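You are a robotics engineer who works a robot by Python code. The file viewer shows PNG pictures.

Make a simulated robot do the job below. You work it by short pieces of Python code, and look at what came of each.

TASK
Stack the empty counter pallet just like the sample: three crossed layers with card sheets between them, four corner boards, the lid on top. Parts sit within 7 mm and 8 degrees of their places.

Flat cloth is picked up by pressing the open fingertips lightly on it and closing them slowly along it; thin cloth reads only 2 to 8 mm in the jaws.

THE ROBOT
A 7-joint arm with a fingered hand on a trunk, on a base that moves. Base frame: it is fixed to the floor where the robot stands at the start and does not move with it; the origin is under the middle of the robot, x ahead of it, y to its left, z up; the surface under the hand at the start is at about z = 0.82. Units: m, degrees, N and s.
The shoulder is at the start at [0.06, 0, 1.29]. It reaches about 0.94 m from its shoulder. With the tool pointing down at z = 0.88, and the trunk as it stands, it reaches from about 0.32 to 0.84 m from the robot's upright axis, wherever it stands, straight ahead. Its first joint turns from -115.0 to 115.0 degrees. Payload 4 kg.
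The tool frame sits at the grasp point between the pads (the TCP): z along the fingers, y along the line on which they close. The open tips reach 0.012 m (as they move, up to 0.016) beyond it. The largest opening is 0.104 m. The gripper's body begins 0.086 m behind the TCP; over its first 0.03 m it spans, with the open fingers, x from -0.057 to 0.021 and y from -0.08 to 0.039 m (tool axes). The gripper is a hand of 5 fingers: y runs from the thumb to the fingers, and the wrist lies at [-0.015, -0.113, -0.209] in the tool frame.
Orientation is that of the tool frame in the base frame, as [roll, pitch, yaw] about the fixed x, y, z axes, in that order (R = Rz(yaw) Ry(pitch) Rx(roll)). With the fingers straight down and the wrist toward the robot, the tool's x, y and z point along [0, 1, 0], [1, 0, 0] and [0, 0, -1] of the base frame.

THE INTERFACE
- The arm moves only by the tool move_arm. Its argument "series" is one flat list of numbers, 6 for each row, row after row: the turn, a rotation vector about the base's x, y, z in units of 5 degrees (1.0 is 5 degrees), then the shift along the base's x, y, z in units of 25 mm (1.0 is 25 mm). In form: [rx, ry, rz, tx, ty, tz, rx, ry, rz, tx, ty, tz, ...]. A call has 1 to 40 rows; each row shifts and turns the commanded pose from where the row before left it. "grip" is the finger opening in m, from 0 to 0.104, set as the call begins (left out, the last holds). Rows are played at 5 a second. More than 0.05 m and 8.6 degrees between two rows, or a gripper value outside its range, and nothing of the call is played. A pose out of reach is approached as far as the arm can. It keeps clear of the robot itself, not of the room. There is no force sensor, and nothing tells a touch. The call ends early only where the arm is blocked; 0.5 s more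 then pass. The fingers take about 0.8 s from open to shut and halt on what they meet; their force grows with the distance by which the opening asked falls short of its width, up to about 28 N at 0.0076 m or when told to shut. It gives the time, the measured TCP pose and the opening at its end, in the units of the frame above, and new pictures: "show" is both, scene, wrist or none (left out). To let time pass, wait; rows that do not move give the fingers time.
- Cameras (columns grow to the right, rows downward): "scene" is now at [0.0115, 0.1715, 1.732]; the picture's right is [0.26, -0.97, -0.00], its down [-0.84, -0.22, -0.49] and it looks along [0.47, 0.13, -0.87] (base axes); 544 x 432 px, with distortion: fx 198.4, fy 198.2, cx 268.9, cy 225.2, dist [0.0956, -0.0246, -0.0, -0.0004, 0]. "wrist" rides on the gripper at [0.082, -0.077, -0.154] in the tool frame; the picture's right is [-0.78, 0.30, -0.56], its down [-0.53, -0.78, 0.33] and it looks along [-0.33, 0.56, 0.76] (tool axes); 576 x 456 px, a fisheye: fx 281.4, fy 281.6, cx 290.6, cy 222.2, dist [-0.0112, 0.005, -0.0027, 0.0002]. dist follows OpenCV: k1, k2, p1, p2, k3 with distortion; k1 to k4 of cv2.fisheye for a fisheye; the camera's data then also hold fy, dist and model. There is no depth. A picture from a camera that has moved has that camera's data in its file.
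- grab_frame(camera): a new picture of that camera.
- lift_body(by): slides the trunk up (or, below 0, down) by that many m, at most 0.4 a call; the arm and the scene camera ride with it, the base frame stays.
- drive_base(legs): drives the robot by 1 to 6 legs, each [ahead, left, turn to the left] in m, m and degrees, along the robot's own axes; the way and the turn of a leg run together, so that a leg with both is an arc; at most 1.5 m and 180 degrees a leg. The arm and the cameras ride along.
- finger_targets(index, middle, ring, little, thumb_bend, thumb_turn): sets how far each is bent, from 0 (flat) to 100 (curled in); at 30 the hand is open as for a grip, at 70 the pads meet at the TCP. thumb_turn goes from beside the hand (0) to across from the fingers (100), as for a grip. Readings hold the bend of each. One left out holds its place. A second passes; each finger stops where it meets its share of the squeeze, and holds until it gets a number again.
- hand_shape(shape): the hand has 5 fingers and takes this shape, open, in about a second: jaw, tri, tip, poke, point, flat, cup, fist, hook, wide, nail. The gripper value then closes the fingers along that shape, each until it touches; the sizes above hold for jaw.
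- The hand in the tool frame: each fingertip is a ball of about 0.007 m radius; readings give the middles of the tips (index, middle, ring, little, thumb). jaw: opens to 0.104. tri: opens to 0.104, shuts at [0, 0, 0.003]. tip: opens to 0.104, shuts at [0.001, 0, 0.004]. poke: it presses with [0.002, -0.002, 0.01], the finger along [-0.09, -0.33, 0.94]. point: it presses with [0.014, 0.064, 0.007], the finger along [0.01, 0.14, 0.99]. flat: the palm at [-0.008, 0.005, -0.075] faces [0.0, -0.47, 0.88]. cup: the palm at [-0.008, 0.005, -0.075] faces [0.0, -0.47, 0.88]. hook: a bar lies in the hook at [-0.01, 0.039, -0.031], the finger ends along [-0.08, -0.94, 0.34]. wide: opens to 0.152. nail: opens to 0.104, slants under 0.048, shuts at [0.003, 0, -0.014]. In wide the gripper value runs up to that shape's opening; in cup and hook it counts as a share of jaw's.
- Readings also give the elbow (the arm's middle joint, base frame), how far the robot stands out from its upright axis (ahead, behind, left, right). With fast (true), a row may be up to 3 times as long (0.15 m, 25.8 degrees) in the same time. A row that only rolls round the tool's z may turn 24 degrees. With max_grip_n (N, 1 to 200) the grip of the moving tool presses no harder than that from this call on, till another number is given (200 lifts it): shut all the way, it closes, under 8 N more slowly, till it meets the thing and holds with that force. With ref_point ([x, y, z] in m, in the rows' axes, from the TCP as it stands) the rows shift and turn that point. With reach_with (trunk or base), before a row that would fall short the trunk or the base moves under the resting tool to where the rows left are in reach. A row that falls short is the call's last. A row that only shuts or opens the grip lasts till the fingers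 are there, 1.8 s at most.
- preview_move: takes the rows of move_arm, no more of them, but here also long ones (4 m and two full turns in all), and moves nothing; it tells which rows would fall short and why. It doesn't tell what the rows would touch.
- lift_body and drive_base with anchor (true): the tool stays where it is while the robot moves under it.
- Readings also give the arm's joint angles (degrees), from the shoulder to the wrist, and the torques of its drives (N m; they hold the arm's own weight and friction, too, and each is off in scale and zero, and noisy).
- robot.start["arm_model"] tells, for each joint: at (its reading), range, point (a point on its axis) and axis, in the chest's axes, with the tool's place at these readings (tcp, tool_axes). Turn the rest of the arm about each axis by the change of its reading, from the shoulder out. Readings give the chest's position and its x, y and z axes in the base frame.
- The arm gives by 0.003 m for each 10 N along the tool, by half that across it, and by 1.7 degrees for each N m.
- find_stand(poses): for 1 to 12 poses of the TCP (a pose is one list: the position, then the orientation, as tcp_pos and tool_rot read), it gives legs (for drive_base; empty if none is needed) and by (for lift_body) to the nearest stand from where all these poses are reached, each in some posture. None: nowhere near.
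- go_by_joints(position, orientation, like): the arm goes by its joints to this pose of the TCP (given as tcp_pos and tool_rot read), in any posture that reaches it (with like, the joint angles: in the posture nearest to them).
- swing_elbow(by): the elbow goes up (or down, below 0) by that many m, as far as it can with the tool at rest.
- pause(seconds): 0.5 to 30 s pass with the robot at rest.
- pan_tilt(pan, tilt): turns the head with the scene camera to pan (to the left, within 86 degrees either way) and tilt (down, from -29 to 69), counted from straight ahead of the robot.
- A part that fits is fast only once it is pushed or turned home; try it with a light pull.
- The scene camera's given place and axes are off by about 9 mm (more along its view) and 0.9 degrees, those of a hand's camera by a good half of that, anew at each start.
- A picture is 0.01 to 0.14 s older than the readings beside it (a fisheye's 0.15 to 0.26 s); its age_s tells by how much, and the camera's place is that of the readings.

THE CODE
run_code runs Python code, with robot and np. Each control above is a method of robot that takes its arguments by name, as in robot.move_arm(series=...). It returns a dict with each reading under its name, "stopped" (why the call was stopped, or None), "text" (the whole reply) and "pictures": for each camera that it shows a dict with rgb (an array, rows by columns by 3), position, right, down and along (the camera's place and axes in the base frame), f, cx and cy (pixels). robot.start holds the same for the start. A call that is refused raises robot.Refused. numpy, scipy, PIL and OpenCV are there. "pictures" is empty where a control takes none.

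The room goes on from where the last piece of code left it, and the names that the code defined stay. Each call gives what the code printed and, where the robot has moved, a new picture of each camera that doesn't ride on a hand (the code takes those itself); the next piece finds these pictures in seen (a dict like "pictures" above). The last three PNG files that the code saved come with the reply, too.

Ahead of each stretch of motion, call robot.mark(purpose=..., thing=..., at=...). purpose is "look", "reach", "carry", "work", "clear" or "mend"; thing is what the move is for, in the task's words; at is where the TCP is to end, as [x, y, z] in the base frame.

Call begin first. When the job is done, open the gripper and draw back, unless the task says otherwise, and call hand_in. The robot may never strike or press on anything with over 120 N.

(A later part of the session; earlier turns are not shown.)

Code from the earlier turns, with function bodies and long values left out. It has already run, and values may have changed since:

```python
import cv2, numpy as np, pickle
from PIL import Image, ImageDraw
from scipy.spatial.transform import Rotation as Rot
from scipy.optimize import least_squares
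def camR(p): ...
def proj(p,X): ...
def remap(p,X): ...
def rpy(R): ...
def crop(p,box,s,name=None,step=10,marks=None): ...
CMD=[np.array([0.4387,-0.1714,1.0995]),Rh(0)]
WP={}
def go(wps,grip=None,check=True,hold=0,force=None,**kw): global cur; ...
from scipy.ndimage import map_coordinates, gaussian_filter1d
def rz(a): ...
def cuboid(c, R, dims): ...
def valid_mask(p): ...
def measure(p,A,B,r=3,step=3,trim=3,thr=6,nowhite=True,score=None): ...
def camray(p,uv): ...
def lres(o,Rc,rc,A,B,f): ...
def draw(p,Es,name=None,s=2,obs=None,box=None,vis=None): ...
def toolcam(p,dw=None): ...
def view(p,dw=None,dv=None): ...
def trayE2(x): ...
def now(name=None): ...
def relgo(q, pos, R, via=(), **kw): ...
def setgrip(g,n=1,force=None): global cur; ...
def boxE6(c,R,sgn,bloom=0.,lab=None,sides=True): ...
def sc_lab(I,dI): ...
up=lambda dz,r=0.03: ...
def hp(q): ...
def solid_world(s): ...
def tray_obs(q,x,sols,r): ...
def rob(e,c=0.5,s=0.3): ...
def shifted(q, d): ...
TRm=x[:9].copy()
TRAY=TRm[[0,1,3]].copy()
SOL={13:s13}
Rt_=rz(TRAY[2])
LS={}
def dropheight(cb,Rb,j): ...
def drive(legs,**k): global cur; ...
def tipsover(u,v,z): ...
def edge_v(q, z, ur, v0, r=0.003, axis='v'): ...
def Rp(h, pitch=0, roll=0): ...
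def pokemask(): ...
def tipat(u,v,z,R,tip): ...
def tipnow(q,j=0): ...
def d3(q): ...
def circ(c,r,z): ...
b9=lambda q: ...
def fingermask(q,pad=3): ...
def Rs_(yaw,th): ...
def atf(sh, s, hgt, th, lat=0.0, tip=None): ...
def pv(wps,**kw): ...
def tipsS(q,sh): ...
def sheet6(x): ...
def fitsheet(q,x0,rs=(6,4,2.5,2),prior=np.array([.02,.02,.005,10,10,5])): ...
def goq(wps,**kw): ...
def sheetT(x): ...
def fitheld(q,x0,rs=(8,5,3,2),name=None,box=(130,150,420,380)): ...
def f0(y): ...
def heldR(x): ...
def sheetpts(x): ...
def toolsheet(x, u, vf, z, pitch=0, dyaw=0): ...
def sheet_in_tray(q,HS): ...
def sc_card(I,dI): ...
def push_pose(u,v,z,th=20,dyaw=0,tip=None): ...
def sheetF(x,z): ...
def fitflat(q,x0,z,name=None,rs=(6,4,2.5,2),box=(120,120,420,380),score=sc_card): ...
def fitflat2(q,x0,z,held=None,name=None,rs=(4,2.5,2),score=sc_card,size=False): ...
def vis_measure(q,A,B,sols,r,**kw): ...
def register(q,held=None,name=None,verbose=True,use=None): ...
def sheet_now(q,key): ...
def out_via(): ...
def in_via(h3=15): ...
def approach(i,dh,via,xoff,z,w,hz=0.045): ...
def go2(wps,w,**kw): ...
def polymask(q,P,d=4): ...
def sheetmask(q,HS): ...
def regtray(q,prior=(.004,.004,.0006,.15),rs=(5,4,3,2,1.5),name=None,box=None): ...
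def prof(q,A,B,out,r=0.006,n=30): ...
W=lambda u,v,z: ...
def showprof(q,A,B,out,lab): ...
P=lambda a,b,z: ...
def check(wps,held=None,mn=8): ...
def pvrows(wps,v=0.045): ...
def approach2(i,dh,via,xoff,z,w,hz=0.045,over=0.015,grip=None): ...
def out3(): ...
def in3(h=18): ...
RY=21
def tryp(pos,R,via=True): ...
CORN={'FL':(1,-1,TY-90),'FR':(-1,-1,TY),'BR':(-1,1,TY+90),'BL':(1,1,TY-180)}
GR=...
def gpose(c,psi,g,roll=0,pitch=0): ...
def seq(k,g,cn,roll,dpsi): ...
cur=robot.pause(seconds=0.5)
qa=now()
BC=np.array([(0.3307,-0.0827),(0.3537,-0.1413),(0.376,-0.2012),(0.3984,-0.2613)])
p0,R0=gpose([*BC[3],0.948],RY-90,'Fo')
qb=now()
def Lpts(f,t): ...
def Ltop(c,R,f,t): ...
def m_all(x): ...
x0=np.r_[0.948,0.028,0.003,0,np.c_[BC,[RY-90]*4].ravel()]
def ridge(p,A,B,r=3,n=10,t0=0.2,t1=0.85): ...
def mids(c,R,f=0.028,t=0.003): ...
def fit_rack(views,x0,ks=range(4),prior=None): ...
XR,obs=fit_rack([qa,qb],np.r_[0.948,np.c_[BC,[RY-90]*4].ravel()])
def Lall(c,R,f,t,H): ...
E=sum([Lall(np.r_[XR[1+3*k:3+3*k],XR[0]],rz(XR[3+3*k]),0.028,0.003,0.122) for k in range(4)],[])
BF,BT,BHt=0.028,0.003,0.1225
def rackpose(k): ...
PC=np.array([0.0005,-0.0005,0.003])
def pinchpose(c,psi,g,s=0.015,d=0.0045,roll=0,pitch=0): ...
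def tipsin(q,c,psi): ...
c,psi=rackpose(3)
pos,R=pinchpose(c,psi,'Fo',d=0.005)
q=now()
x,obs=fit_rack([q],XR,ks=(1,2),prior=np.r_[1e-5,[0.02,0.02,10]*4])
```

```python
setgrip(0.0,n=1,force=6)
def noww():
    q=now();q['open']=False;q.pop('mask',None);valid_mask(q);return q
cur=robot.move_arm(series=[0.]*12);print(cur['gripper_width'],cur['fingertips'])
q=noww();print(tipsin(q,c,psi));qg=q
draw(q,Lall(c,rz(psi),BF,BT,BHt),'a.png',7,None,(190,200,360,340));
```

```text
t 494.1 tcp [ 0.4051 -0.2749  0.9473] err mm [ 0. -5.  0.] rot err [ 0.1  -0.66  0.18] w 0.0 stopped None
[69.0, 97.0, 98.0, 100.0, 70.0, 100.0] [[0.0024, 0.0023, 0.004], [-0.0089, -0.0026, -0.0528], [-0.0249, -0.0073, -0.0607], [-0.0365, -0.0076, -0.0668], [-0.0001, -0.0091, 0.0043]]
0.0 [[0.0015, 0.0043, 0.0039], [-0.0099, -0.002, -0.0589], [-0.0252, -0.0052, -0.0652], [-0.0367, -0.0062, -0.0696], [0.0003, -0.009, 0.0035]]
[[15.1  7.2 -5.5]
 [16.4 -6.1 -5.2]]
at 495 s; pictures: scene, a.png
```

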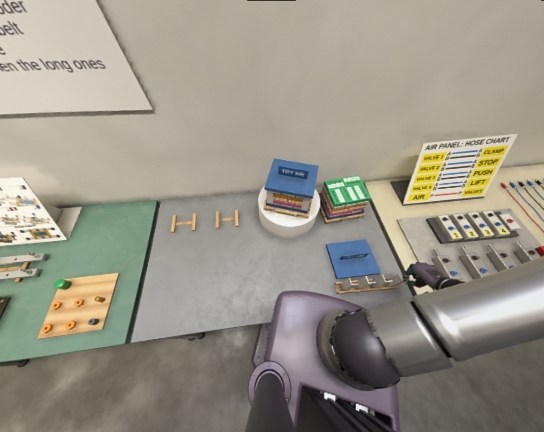

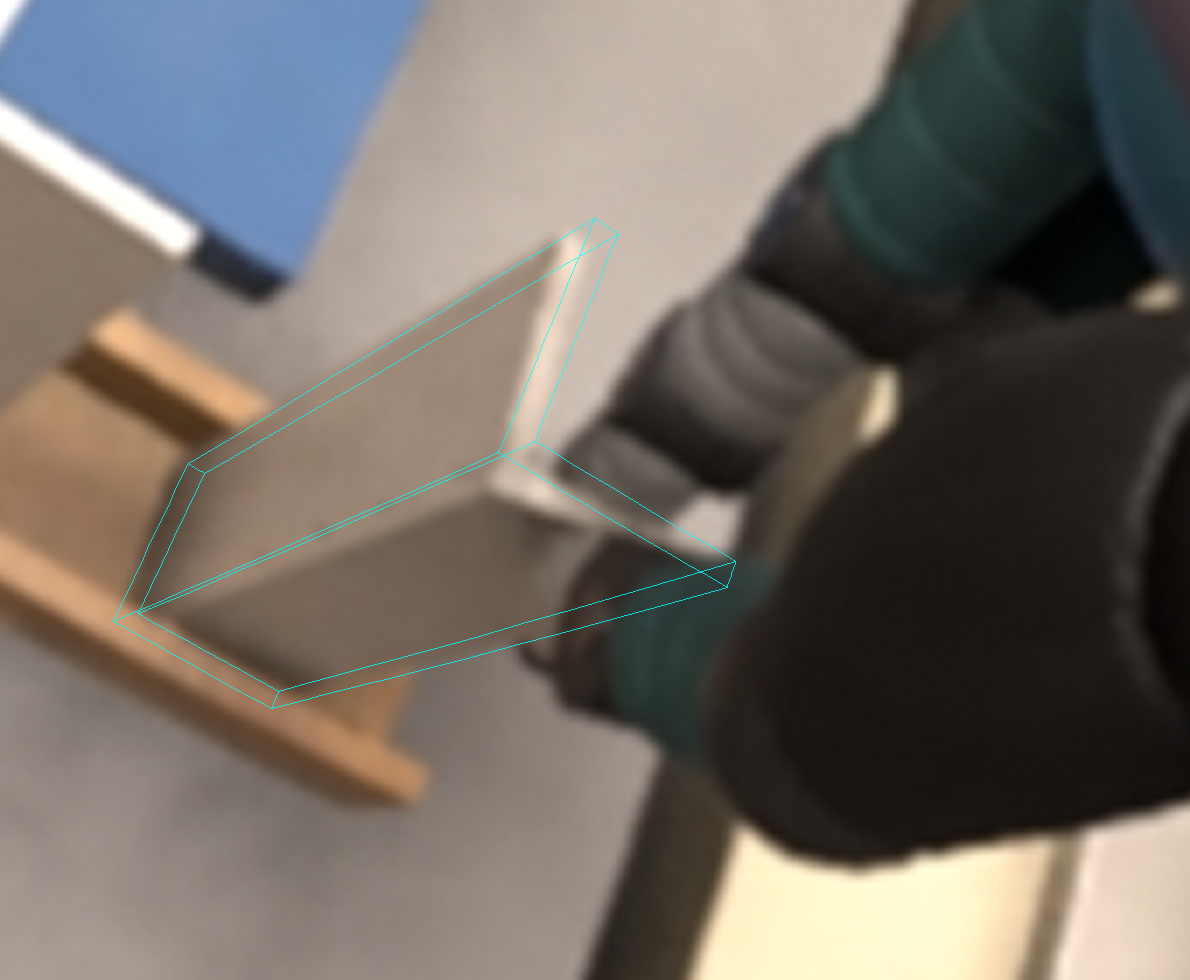

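```python
robot.mark(purpose='carry',thing='corner board',at=[float(a) for a in W(0.076,-0.075,0.985)])
go([(CMD[0]+[0,0,0.05],CMD[1])],v=0.015,v0=0.006,v1=0.008,hold=2)
q=noww();print(q['tips'][[0,4]],cur['gripper_width'])
def totool(q,c,R): return q['tR'].T@(c-q['tt']),q['tR'].T@R
def toworld(q,cb,Rb): return q['tt']+q['tR']@cb,q['tR']@Rb
cb,Rb=totool(qg,c+rz(psi)@[0,-0.003,0],rz(psi+9))
draw(q,Lall(*toworld(q,cb,Rb),BF,BT,BHt),'a.png',7,None,(190,200,360,340));
```

```text
t 496.7 tcp [ 0.4059 -0.274   0.9972] err mm [ 0.8 -4.1 -0.1] rot err [-0.04 -0.28  0.08] w 0.0 stopped None
[[ 0.0015  0.0043  0.0039]
 [ 0.0003 -0.009   0.0035]] 0.0
at 497 s; pictures: scene, a.png
```

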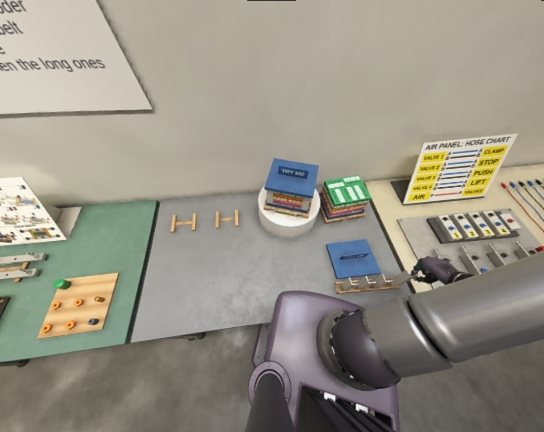

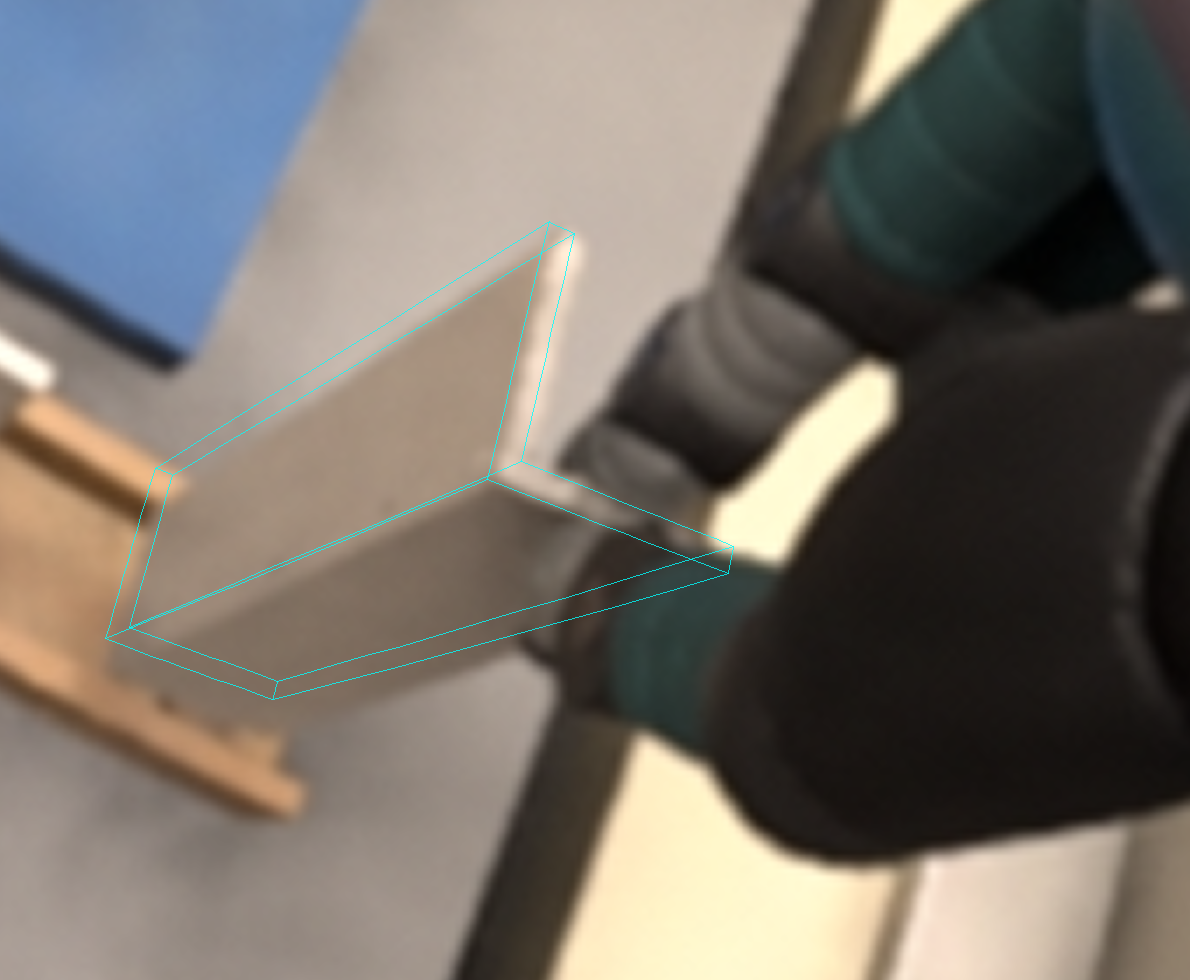

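```python
def bpose(cb0,Rb0,x):
    # x: shift of the top corner (tool axes) and a turn about the board's axes
    return cb0+x[:3],Rb0@Rot.from_rotvec(x[3:],degrees=True).as_matrix()
def Lvis(c,R,o):
    # visible long and bottom edges of the L-profile seen from o
    P=Lpts(BF,BT);ol=(o-c)@R;E=[]
    nrm=lambda i:np.array([P[(i+1)%6][1]-P[i][1],P[i][0]-P[(i+1)%6][0]])
    face=[nrm(i)@(ol[:2]-P[i])>0 for i in range(6)]
    def hidden(pt):
        t=np.linspace(0.002,1,400)[:,None];X=pt+(ol-pt)*t**2
        ins=(X[:,2]<-2e-4)&(X[:,0]>2e-4)&(X[:,1]>2e-4)&(((X[:,0]<BF-2e-4)&(X[:,1]<BT-2e-4))|((X[:,1]<BF-2e-4)&(X[:,0]<BT-2e-4)))
        return ins.any()
    for i in range(6):
        if face[i]!=face[i-1] or (face[i] and i==0):
            E.append((np.r_[P[i],-0.004],np.r_[P[i],-BHt],'v%d'%i))
        if face[i] and i in (0,2,3,5): E.append((np.r_[P[i],-BHt],np.r_[P[(i+1)%6],-BHt],'b%d'%i))
    out=[]
    for A,B,n in E:
        t=np.linspace(0,1,13);ok=np.array([not hidden(A+(B-A)*s) for s in t])
        if ok.sum()>=4: out.append((A+(B-A)*t[ok][0],A+(B-A)*t[ok][-1],n))
    return out
def tipmask(q,pad=2):
    t=toolcam(q);m=valid_mask({'rgb':q['rgb'],'model':q['model'],'open':False}).copy();I=lambda p:tuple(int(a) for a in np.round(proj(t,np.array(p))))
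    a=q['tips'][0];th=q['tips'][4]
    cv2.line(m,I(a),I(a+[0,0.015,-0.02]),0,20+2*pad);cv2.line(m,I(a+[0,0.015,-0.02]),(355,185),0,28+2*pad)
    cv2.line(m,I(th),I(th+[0,-0.012,-0.018]),0,23+2*pad);cv2.line(m,I(th+[0,-0.012,-0.018]),(330,295),0,30+2*pad);cv2.circle(m,(335,285),45,0,-1)
    return m
def fit_board(q,cb0,Rb0,g,rs=(5,3,2),name=None,zmin=None,skip=(),prior=(.002,.002,.0007,4,4,4),mask=None,box=(190,200,360,340),thr=2.5):
    t=toolcam(q);t['mask']=tipmask(q) if mask is None else tipmask(q)*mask;x=np.zeros(6);mid=q['tips'][[0,4]].mean(0);ax=1 if g[0]=='F' else 0
    for r in rs:
        c,R=bpose(cb0,Rb0,x);obs=[]
        for k,(A,B) in enumerate(mids(np.zeros(3),np.eye(3))):
            if 't%d'%k in skip: continue
            o=ridge(t,c+R@A,c+R@B,r=min(r,3),t0=0.12,t1=0.9)
            if len(o)>1: obs.append((t,'t%d'%k,camray(t,o[:,:2]),o[:,:2],A,B))
        for A,B,n in Lvis(c,R,t['position']):
            if n in skip: continue
            if zmin is not None:
                if A[2]<zmin: continue
                B=np.r_[B[:2],max(B[2],zmin)]
            uv=measure(t,c+R@A,c+R@B,r=r,step=2.5,trim=2,thr=thr,nowhite=False)
            if len(uv)>2: obs.append((t,n,camray(t,uv),uv,A,B))
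        def res(y):
            c,R=bpose(cb0,Rb0,y);return [lres(t['position'],camR(t),rc,c+R@A,c+R@B,t['f']) for _,n,rc,uv,A,B in obs]
        def f(y):
            c,R=bpose(cb0,Rb0,y);c2=max(0.4,r/3)**2
            return np.concatenate([np.sign(e)*np.sqrt(c2*np.log1p(e*e/c2))/0.25/np.sqrt(max(1,len(e)/3)) for e in res(y)]+[y/np.array(prior),[(((mid-c)@R)[ax]-BT/2)/0.001]])
        s=least_squares(f,x,x_scale=[.001]*3+[1]*3);x=s.x
    c,R=bpose(cb0,Rb0,x)
    print('fit',np.round(x*[1e3,1e3,1e3,1,1,1],2),'pinch at',np.round((mid-c)@R*1000,1),' '.join('%s:%d/%.1f'%(o[1],len(e),np.median(e)) for o,e in zip(obs,res(x))))
    if name: draw(t,Ltop(c,R,BF,BT)+[(c+R@A,c+R@B) for A,B,n in Lvis(c,R,t['position'])],name,7,obs,box)
    return c,R
cb1,Rb1=bpose(cb,Rb,np.array([0,-0.001,0,-2.5,0,0]))
cb1,Rb1=fit_board(q,cb1,Rb1,'Fo',name='a.png')
print(np.round(Rot.from_matrix(rz(psi).T@q['tR']@Rb1).as_rotvec(degrees=True),2))
```

```text
fit [-1.09  1.78  0.56 -0.35  0.07 -1.77] pinch at [14.9  1.2 -4.8] t1:4/-0.1 v0:22/0.0 b0:7/1.1 v1:16/0.4 v5:25/-0.2 b5:8/-0.1
[-3.31 -0.17  7.15]
at 497 s; pictures: a.png
```

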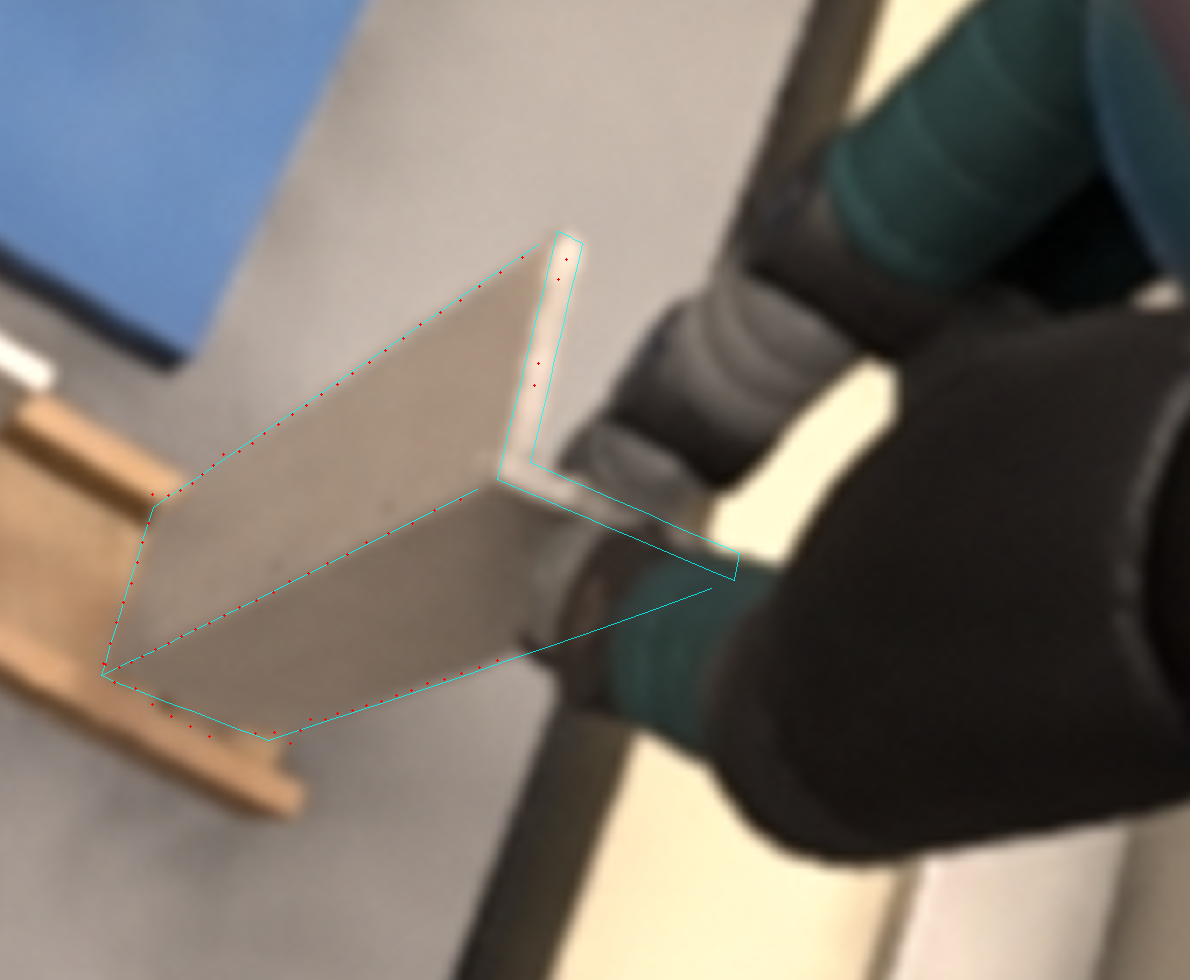

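```python
cb,Rb=cb1,Rb1
ZR=0.8679
def bdes(cn,u,v,zb,lu=0,lv=0,dyaw=0):
    # u,v: distance of the foot's outer corner from the tray's middle lines; lu,lv: outward lean of the top in degrees
    su,sv,psi=CORN[cn];ax=W(su*np.tan(np.radians(lu)),sv*np.tan(np.radians(lv)),1)-W(0,0,0);ax/=np.linalg.norm(ax)
    k=np.cross([0,0,1],ax);Rl=Rot.from_rotvec(k/(np.linalg.norm(k)+1e-12)*np.arccos(ax[2])).as_matrix()
    R=Rl@rz(psi+dyaw);return W(su*u,sv*v,zb)+R[:,2]*BHt,R
def btool(cb,Rb,*a,**k):
    c,R=bdes(*a,**k);Rt=R@Rb.T;return c-Rt@cb,Rt
def uvz(P): return (np.array(P)-np.r_[TRAY[:2],0])@Rt_[:,[1,0,2]]
def bstate(q,cb,Rb,cn):
    c,R=toworld(q,cb,Rb);su,sv,psi=CORN[cn];s=np.array([su,sv,1]);B=c-R[:,2]*BHt
    f=uvz([B,B+R[:,0]*BF,B+R[:,1]*BF,c])*s*1000
    dy=(np.degrees(np.arctan2(R[1,0],R[0,0]))-psi+180)%360-180
    print('foot',np.round(f[0],1),'ends',np.round(f[1],1),np.round(f[2],1),'top',np.round(f[3],1),'dyaw %.1f'%dy,'tips z',np.round([tipnow(q,0)[2],tipnow(q,4)[2]],1));return f,dy
p1,R1=btool(cb,Rb,'FL',0.0913+0.008,0.0767+0.008,ZR+0.012,1,1)
print(p1,np.round(rpy(R1),1))
EFx=np.array([-0.0005,-0.0035,0])
w=[up(0.035,0.03),(p1-EFx+[-0.02,-0.01,0.035],R1,0.03),(p1-EFx,R1)]
check(w)
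go(w,v=0.035,v0=0.01,v1=0.006,acc=0.008,hold=3)
q=noww();draw(q,Lall(*toworld(q,cb,Rb),BF,BT,BHt),'b.png',2)
cb,Rb=fit_board(q,cb,Rb,'Fo',name='a.png');bstate(q,cb,Rb,'FL');
```

```text
[0.6632 0.0091 1.0018] [175.7   0.5 109.3]
path {'boards': 50, 'sign': 122, 'sample': 45, 'ssign': 118, 'pedestal': 55, 'wall': 173}
t 501.1 tcp [0.6637 0.0087 1.0018] err mm [-0.  -3.9  0. ] rot err [0.24 0.04 0.07] w 0.0 stopped None
fit [ 0.09  0.1  -0.18 -0.88  0.07 -1.01] pinch at [14.9  1.4 -4.9] t1:10/0.1 v0:20/0.1 b0:8/-0.0 v1:16/-0.1 v5:25/0.1 b5:8/-0.0
foot [ 98.5  86.2 879.7] ends [ 70.5  86.6 880.1] [ 98.   58.2 879.8] top [ 100.    86.7 1002.2] dyaw -0.9 tips z [997.8 997.2]
at 501 s; pictures: scene, b.png, a.png
```

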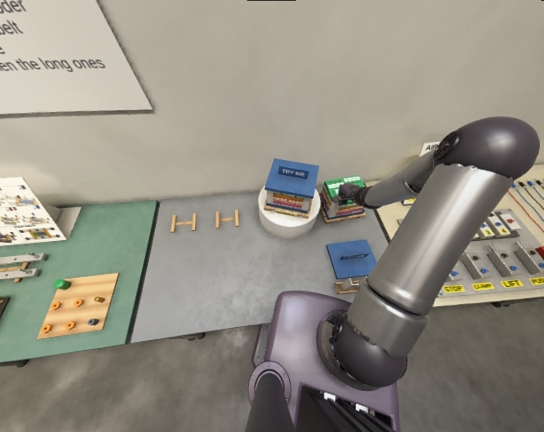

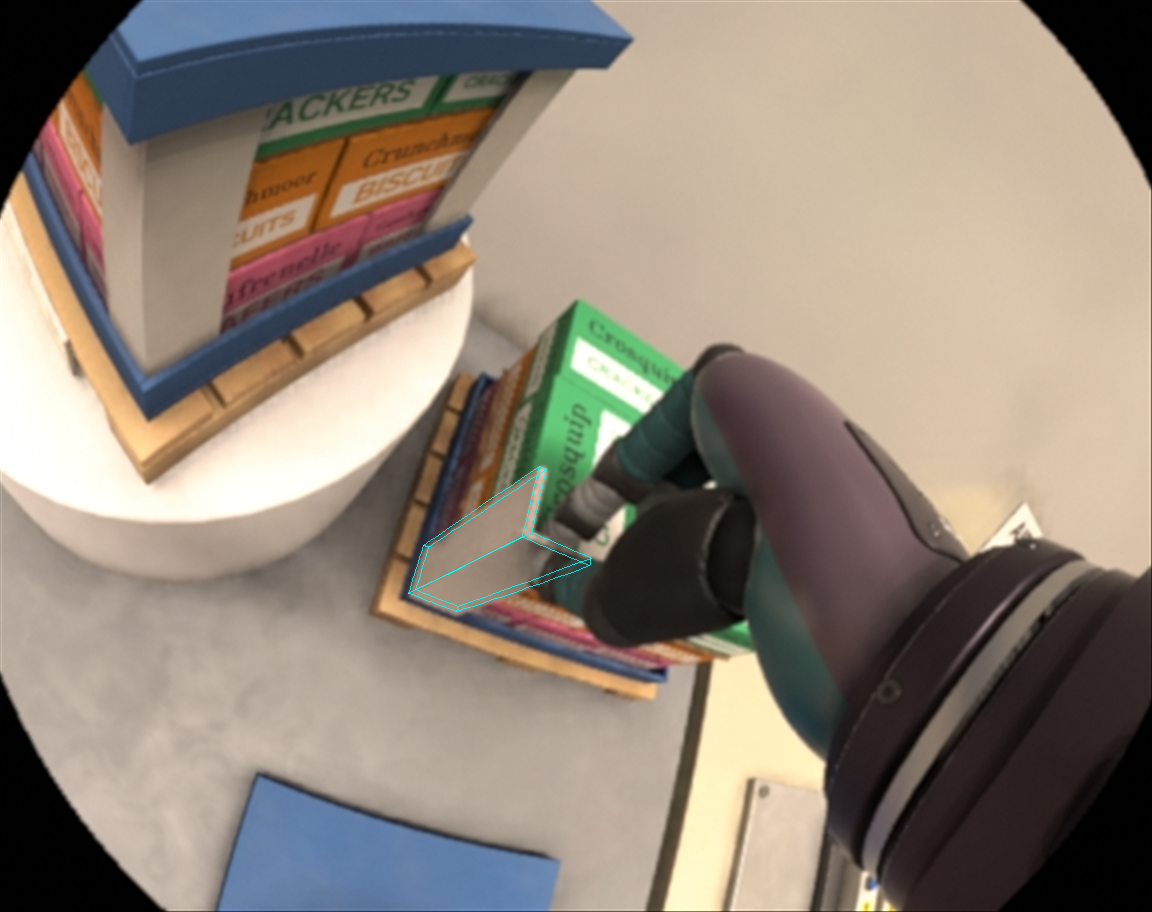

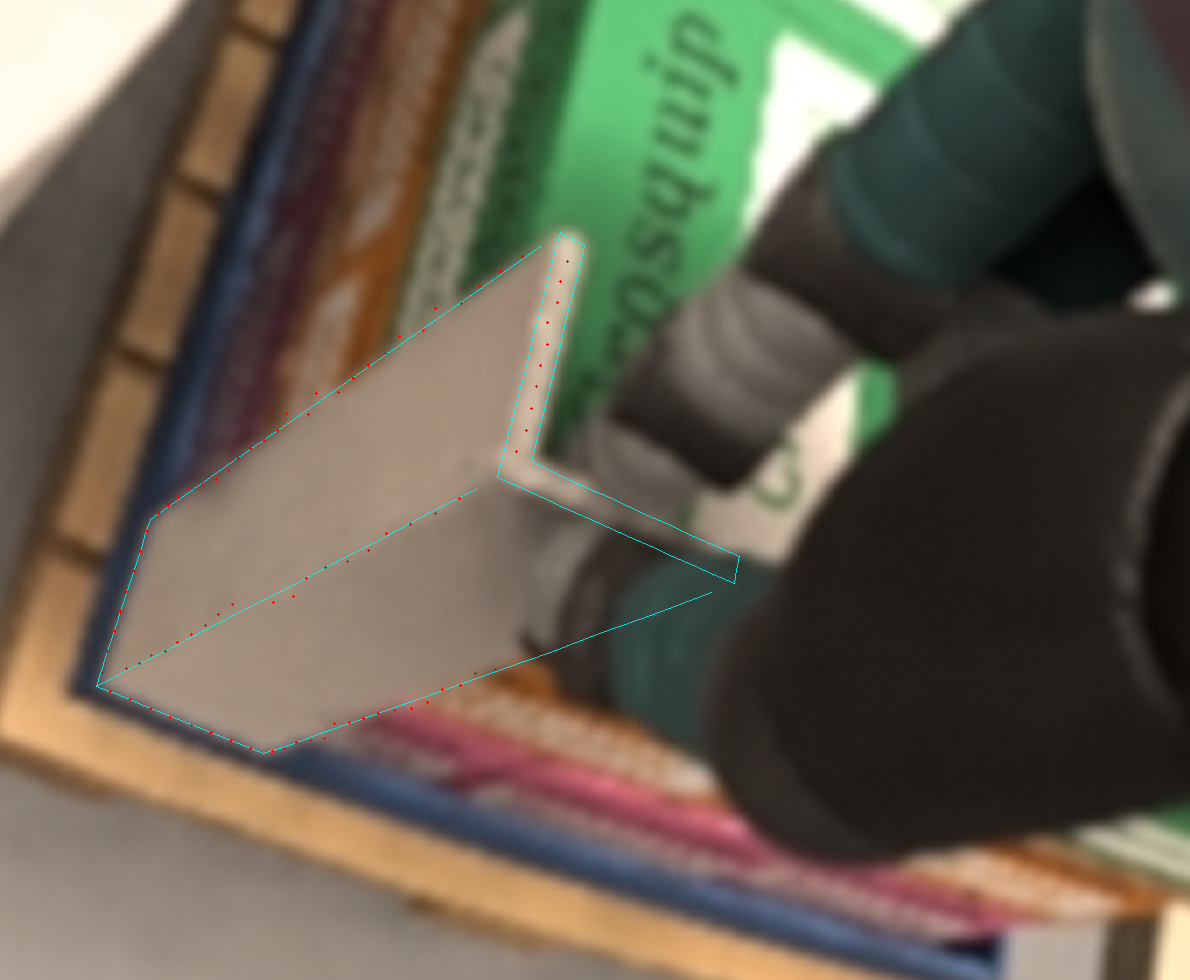

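```python
BRD={}   # placed boards: corner name -> (c,R)
def boardmask(q,c,R,pad=4):
    m=np.zeros(q['rgb'].shape[:2],np.uint8)
    for lo,hi in (((0,0),(BF,BT)),((0,0),(BT,BF))):
        P=np.array([(a,b,z) for a in (lo[0],hi[0]) for b in (lo[1],hi[1]) for z in np.linspace(0,-BHt,4)])@R.T+c
        cv2.fillConvexPoly(m,cv2.convexHull(np.round(proj(q,P)).astype(np.int32)),1)
    return 1-cv2.dilate(m,np.ones((2*pad+1,2*pad+1)))
def sc_green(I,dI):
    G=I[...,1]-np.maximum(I[...,0],I[...,2]);return np.abs(gaussian_filter1d(I[...,1],2,axis=1,order=1)*4)
GREEN=(8,11,2,12,6)
def reg2(q,held=None,name=None,box=(150,120,400,370),s=5,verbose=True):
    qm=dict(q);m=tipmask(q,4)
    cv2.fillPoly(m,[np.array([(345,172),(300,250),(345,250),(375,240)],np.int32)],0)
    for c,R in list(BRD.values())+([toworld(q,*held)] if held is not None else []): m=m*boardmask(q,c,R)
    qm['mask']=m;sols=[solid_world(s_) for s_ in SOL.values()];d=np.zeros(4);E=list(trayE2(TRm));nT=len(E);nm=[e[4]+'LFRB'[k%4] for k,e in enumerate(E)];LE=[];GE=[]
    for i in GREEN:
        c,R,D=solid_world(SOL[i])
        for e in boxE6(c,R,LS[i],0.0002,sides=False)[8:]: LE.append(len(E));E.append(e);nm.append('b%s'%i)
        for e in cuboid(c,R,D)[:4]:
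            mu=uvz((e[0]+e[1])/2)
            if abs(mu[0])>0.08 or abs(mu[1])>0.066: GE.append(len(E));E.append(e);nm.append('g%s'%i)
    for r in (3,2,1.5):
        p=shifted(qm,d);obs=tray_obs(p,TRm,sols,r)
        for k in LE:
            uv=measure(p,E[k][0],E[k][1],r=r,nowhite=False,score=sc_lab,thr=8)
            if len(uv)>2: obs.append((p,k,camray(p,uv),uv))
        for k in GE:
            uv=measure(p,E[k][0],E[k][1],r=r,nowhite=False,thr=6)
            if len(uv)>2: obs.append((p,k,camray(p,uv),uv))
        def f(d):
            p=shifted(qm,d);return np.concatenate([rob(lres(p['position'],camR(p),rc,E[k][0],E[k][1],p['f']),s=0.3 if k<nT else 0.6) for _,k,rc,uv in obs]+[d/[.001,.001,.0006,.15]])
        d=least_squares(f,d,x_scale=[.001,.001,.001,.1]).x
    p=shifted(q,d)
    if verbose: print('reg',np.round(d*[1e3,1e3,1e3,1],2),' '.join('%s:%d/%.1f'%(nm[k],len(uv),np.median(lres(p['position'],camR(p),rc,E[k][0],E[k][1],p['f']))) for _,k,rc,uv in obs))
    if name:
        EE=[E[k] for k in list(range(4))+list(range(12,16))+GE]
        if held is not None: c,R=toworld(p,*held);EE+=Ltop(c,R,BF,BT)+[(c+R@A,c+R@B) for A,B,n in Lvis(c,R,p['position'])]
        draw(p,EE,name,s,obs,box)
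    return p
qr=reg2(q,(cb,Rb),'a.png');bstate(qr,cb,Rb,'FL');
```

```text
reg [ 0.66  0.86  2.07 -0.04] otL:27/0.1 otF:31/0.1 obL:27/-0.2 obF:32/-0.2 itL:24/-0.3 itF:13/0.1 b8:5/-0.7 b12:3/0.5 b12:10/1.0 b12:12/-0.3 g8:14/1.0 g12:16/-1.1 g12:11/0.7
foot [ 99.2  85.3 881.8] ends [ 71.2  85.7 882.1] [ 98.7  57.3 881.9] top [ 100.7   85.7 1004.3] dyaw -0.9 tips z [999.9 999.3]
at 501 s; pictures: a.png
```

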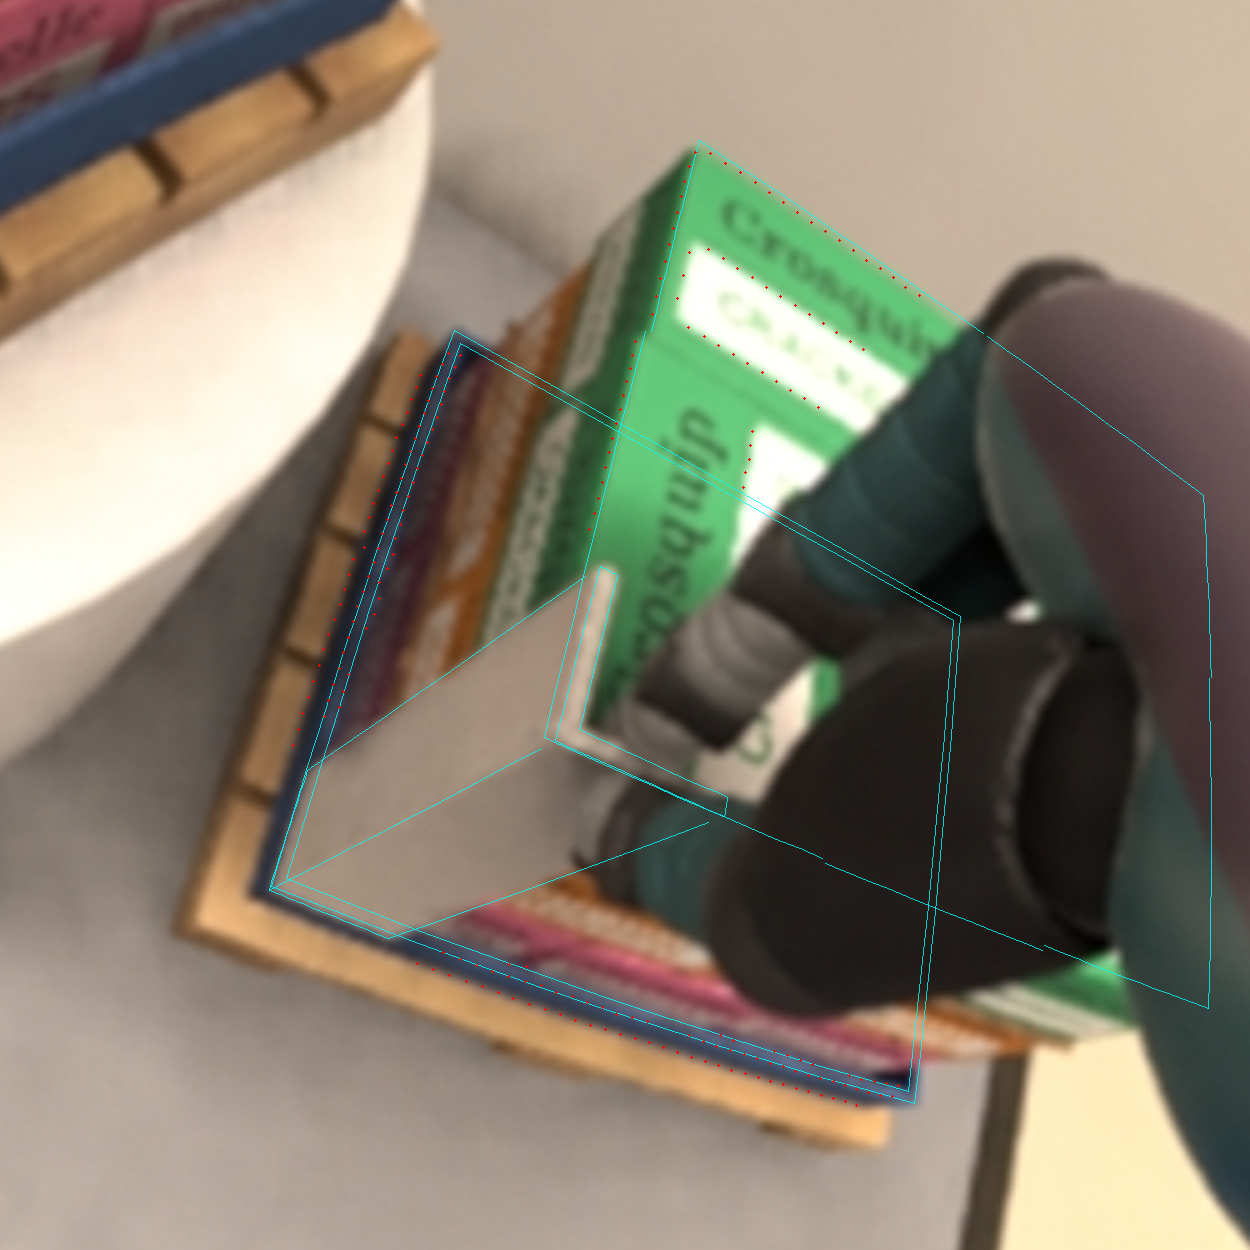

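```python
p1,R1=btool(cb,Rb,'FL',0.0908,0.0757,ZR+0.0055,2.5,1.5)
relgo(qr,p1,R1,v=0.005,v0=0.004,v1=0.003,hold=3)
q=noww();cb,Rb=fit_board(q,cb,Rb,'Fo',rs=(3,2));qr=reg2(q,(cb,Rb),'a.png',box=(180,200,340,340),s=8);bstate(qr,cb,Rb,'FL');
```

```text
t 502.4 tcp [0.6709 0.0076 0.9934] err mm [-1.2 -4.2 -0.4] rot err [-0.13 -0.48  0.06] w 0.0 stopped None
fit [ 0.16  0.66 -0.04 -1.16  0.63 -0.67] pinch at [15.1  1.  -4.8] t1:9/-0.0 v0:20/0.1 b0:8/0.2 v1:17/0.4 v5:25/0.1 b5:8/-0.2
reg [ 0.55  0.39  2.1  -0.05] otL:28/0.1 otF:35/0.1 obL:35/-0.1 obF:42/-0.2 itL:25/-0.3 itF:15/-0.0 b8:4/-0.7 b12:3/0.5 b12:9/0.7 b12:12/-0.1 g8:14/1.1 g12:16/-0.8 g12:11/0.9
foot [ 92.4  78.3 873.2] ends [ 64.4  78.7 874.3] [ 92.1  50.3 873.5] top [ 97.5  79.6 995.6] dyaw -0.7 tips z [991.9 990.9]
at 502 s; pictures: scene, a.png
```

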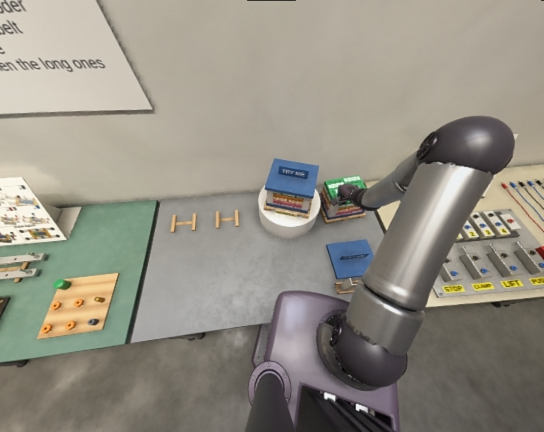

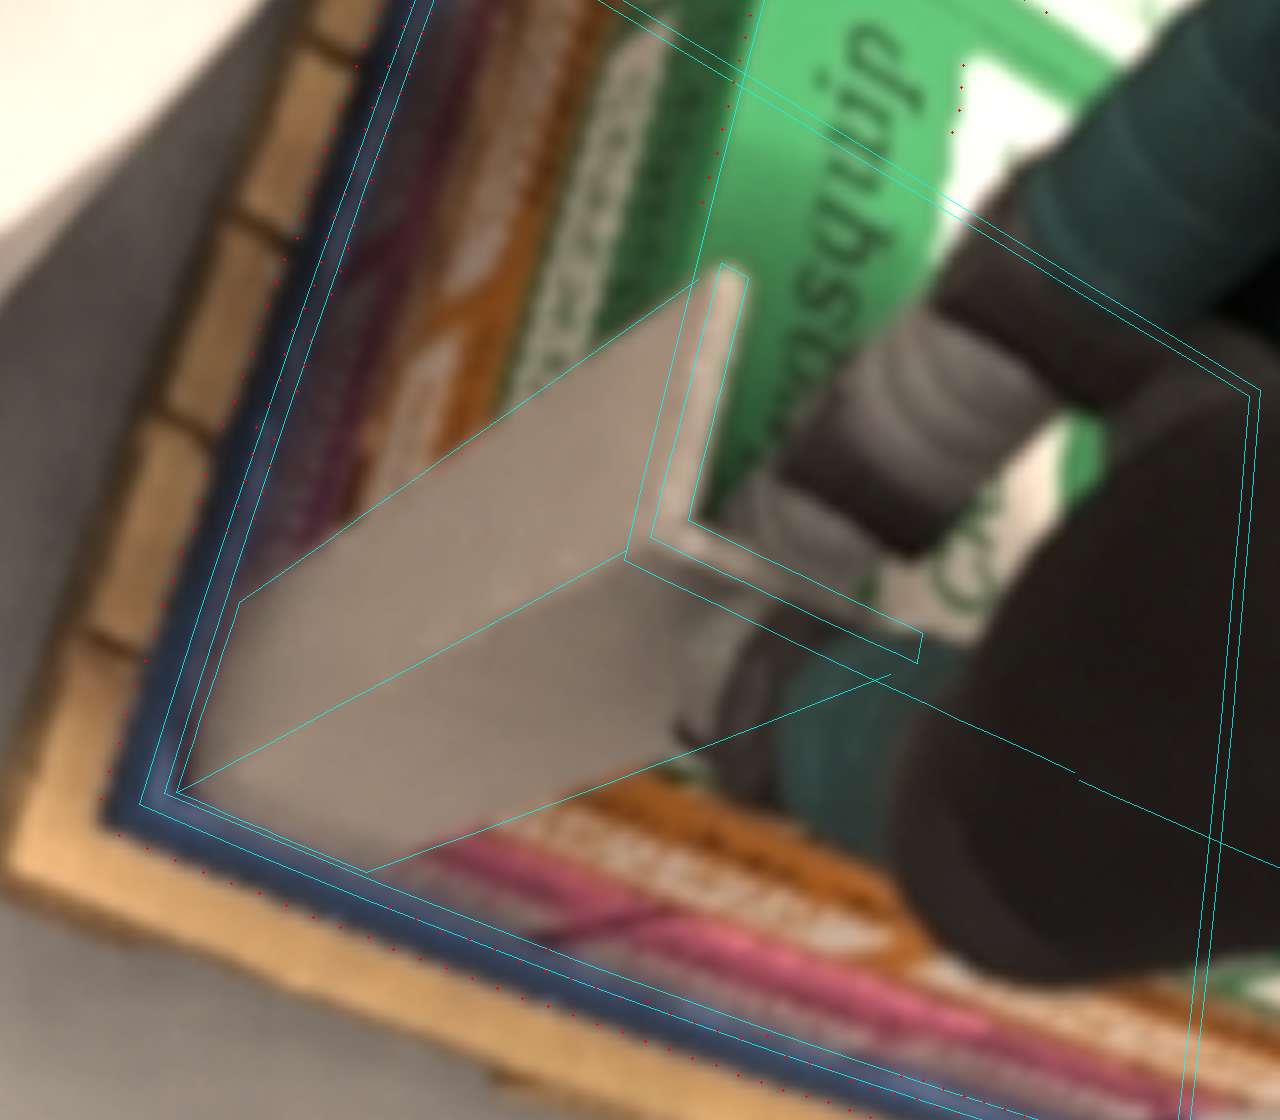

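```python
p1,R1=btool(cb,Rb,'FL',0.0908,0.0757,ZR+0.0045,3.2,2.0)
relgo(qr,p1,R1,v=0.004,v0=0.004,v1=0.003,hold=3)
q=noww();cb,Rb=fit_board(q,cb,Rb,'Fo',rs=(3,2));qr=reg2(q,(cb,Rb));bstate(qr,cb,Rb,'FL');
crop(q,(185,255,275,325),14,'a.png');
```

```text
t 503.7 tcp [0.6706 0.008  0.9932] err mm [-1.3 -3.8  0. ] rot err [-0.1  -0.3  -0.22] w 0.0 stopped None
fit [-0.4   0.47 -0.22 -1.57  1.24  0.57] pinch at [14.7  0.6 -4.7] t1:7/0.0 v0:23/-0.0 b0:8/0.1 v1:18/0.3 v5:26/0.1 b5:8/-0.2
reg [0.06 0.07 1.59 0.  ] otL:28/0.0 otF:34/0.1 obL:36/-0.1 obF:43/-0.1 itL:25/-0.3 itF:16/0.0 b8:4/-0.6 b12:3/0.6 b12:10/0.7 b12:12/0.2 g8:14/1.1 g12:16/-0.6 g12:10/0.7
foot [ 92.1  78.6 872.6] ends [ 64.2  78.4 873.6] [ 92.3  50.6 872.8] top [ 96.2  79.2 995.1] dyaw 0.3 tips z [991.4 990.2]
at 504 s; pictures: scene, a.png
```

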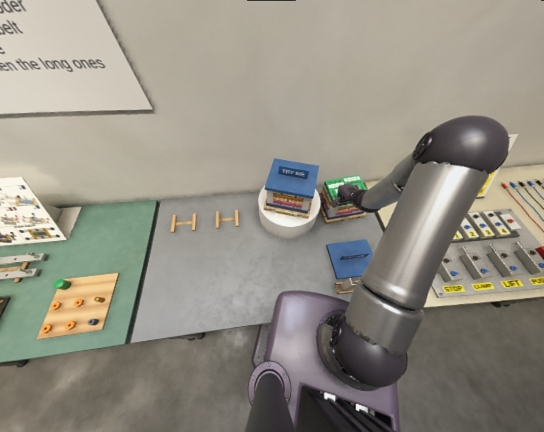

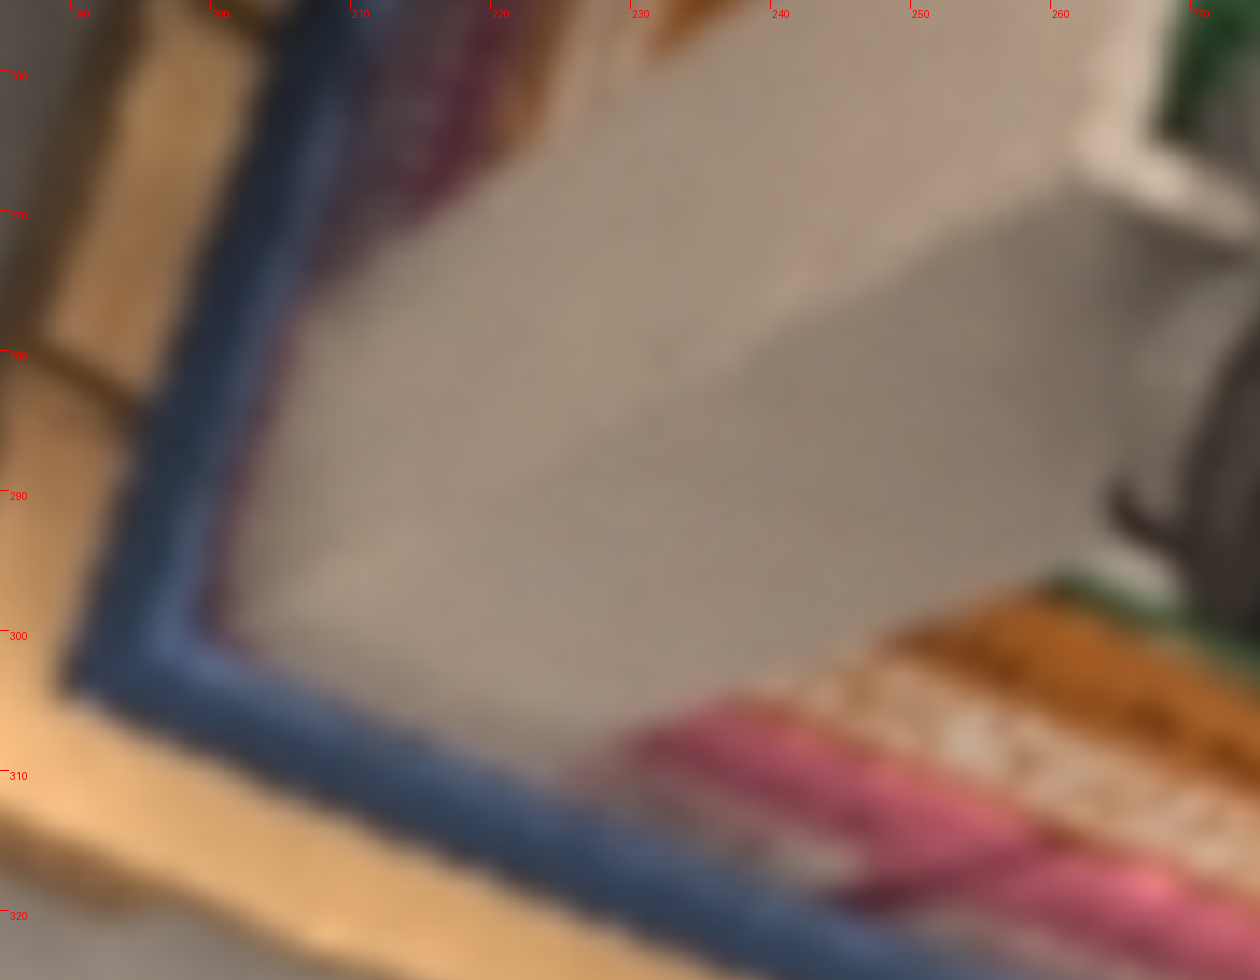

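```python
keys=list(WP.keys());print(len(keys),keys[-12:])
cand=[]
for k in keys:
    try: p=view(WP[k])
    except Exception as e: continue
    if not isinstance(p.get('rgb'),np.ndarray): continue
    c0=np.r_[XR[1:3],0.885];d=c0-p['position'];D=np.linalg.norm(d)
    uv=proj(p,np.array([np.r_[XR[1:3],0.826],np.r_[XR[1:3],0.948]]))
    if d@p['along']/D<0.4: continue
    m=valid_mask(p);ui=np.round(uv).astype(int)
    if (ui[:,0]>=0).all() and (ui[:,0]<576).all() and (ui[:,1]>=0).all() and (ui[:,1]<456).all() and m[ui[:,1],ui[:,0]].all():
        cand.append((round(np.linalg.norm(uv[0]-uv[1]),1),k,np.round(p['position'],2)))
cand.sort(key=lambda a:-a[0]);
for a in cand[:15]: print(a)
```

```text
184 ['w172', 'w173', 'w174', 'w175', 'w176', 'w177', 'w178', 'w179', 'w180', 'w181', 'w182', 'w183']
(np.float64(81.2), 'w179', array([ 0.3 , -0.23,  1.11]))
(np.float64(81.1), 'w178', array([ 0.3 , -0.23,  1.11]))
(np.float64(71.0), 'w177', array([ 0.3 , -0.23,  1.13]))
(np.float64(59.2), 'w180', array([ 0.31, -0.23,  1.16]))
(np.float64(43.3), 'w176', array([ 0.34, -0.21,  1.2 ]))
(np.float64(8.8), 'w0', array([ 0.36, -0.09,  1.26]))
at 504 s; pictures: none, as the robot has not moved
```

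```python
VS=[]
for k in ('w176','w177','w178'):
    p=view(WP[k]);p['open']=False;p.pop('mask',None);valid_mask(p);VS.append(p)
p=VS[2]
for p in VS:
    xx,_=fit_rack([p],XR,ks=(0,1,2),prior=np.r_[1e-5,[0.02,0.02,10]*4]);p['xr']=xx
    # board 3 from the row's pitch
    xx[10:13]=XR[10:13]+(xx[7:10]-XR[7:10])*[1,1,0]
out=[]
for p in VS:
    row=[]
    for k,aa,nm_ in ((3,0,'outer'),(0,BT,'inner')):
        xx=p['xr'];c=np.r_[xx[1+3*k:3+3*k],xx[0]];R=rz(XR[3+3*k])
        Hs=np.arange(0.105,0.14,0.00025);bs=np.linspace(0.009,0.02,8) if k==3 else np.linspace(0.017,0.026,8)
        X=np.array([[c+R@[aa,b,-H] for b in bs] for H in Hs]);I=remap(p,X).astype(float).mean(1)
        chrom=(I[:,0]-I[:,2])/(I.sum(1));g=np.gradient(gaussian_filter1d(chrom,3));j=np.argmax(g);row.append((nm_,round(Hs[j],4)))
    print(row)
import matplotlib
fig=[]
for p in VS[1:]:
    xx=p['xr'];E=sum([Lall(np.r_[xx[1+3*k:3+3*k],xx[0]],rz(XR[3+3*k]),BF,BT,BHt) for k in range(4)],[])
    a=proj(p,np.r_[XR[10:12],0.826]).astype(int);b=proj(p,np.r_[XR[1:3],0.826]).astype(int)
    fig.append(np.hstack([draw(p,E,None,9,None,(a[0]-20,a[1]-30,a[0]+50,a[1]+30)),draw(p,E,None,9,None,(b[0]-25,b[1]-30,b[0]+45,b[1]+30))]))
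Image.fromarray(np.vstack(fig)).save('a.png')
```

```text
[(0, 10, np.float64(3.9), -0.0), (1, 10, np.float64(3.5), -0.0), (2, 10, np.float64(4.0), 0.0), (3, 10, np.float64(3.8), -0.0), (4, 10, np.float64(3.9), -0.01), (5, 10, np.float64(4.0), -0.01)]
[(0, 10, np.float64(4.3), -0.0), (1, 10, np.float64(3.6), 0.0), (2, 10, np.float64(4.5), 0.0), (3, 10, np.float64(4.2), -0.0), (4, 10, np.float64(4.6), 0.0), (5, 10, np.float64(4.7), -0.01)]
[(0, 10, np.float64(4.5), 0.0), (1, 10, np.float64(3.5), -0.01), (2, 10, np.float64(4.6), 0.0), (3, 10, np.float64(4.2), 0.01), (4, 10, np.float64(4.4), 0.01), (5, 10, np.float64(4.8), 0.04)]
[('outer', np.float64(0.1115)), ('inner', np.float64(0.1115))]
[('outer', np.float64(0.112)), ('inner', np.float64(0.1138))]
[('outer', np.float64(0.1152)), ('inner', np.float64(0.1152))]
Traceback (most recent call last):
  File "code206", line 18, in <module>
    import matplotlib
ModuleNotFoundError: No module named 'matplotlib'
at 504 s; pictures: none, as the robot has not moved
```

```python
fig=[]
for p in VS[1:]:
    xx=p['xr'];E=sum([Lall(np.r_[xx[1+3*k:3+3*k],xx[0]],rz(XR[3+3*k]),BF,BT,BHt)[6:12] for k in range(4)],[])
    a=proj(p,np.r_[XR[10:12],0.826]).astype(int);b=proj(p,np.r_[XR[1:3],0.826]).astype(int)
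    fig.append(np.hstack([draw(p,E,None,11,None,(a[0]-15,a[1]-30,a[0]+45,a[1]+25)),draw(p,E,None,11,None,(b[0]-20,b[1]-30,b[0]+40,b[1]+25))]))
Image.fromarray(np.vstack(fig)).save('a.png')
p=VS[1];xx=p['xr'];c=np.r_[xx[10:12],xx[0]];R=rz(XR[12])
Hs=np.arange(0.095,0.15,0.003);X=np.array([[c+R@[0,b,-H] for b in np.linspace(0.009,0.02,8)] for H in Hs]);print(np.c_[Hs*1000,remap(p,X).astype(float).mean(1)].round(0))
```

```text
[[ 95. 116.  98.  83.]
 [ 98. 112.  94.  80.]
 [101. 110.  92.  78.]
 [104. 107.  90.  76.]
 [107. 104.  86.  72.]
 [110. 101.  83.  69.]
 [113. 100.  81.  66.]
 [116. 101.  82.  66.]
 [119. 107.  86.  68.]
 [122. 117.  93.  74.]
 [125. 127. 101.  80.]
 [128. 136. 107.  86.]
 [131. 142. 111.  88.]
 [134. 144. 113.  88.]
 [137. 146. 114.  88.]
 [140. 148. 114.  88.]
 [143. 151. 116.  89.]
 [146. 154. 119.  91.]
 [149. 159. 123.  94.]]
at 504 s; pictures: a.png
```

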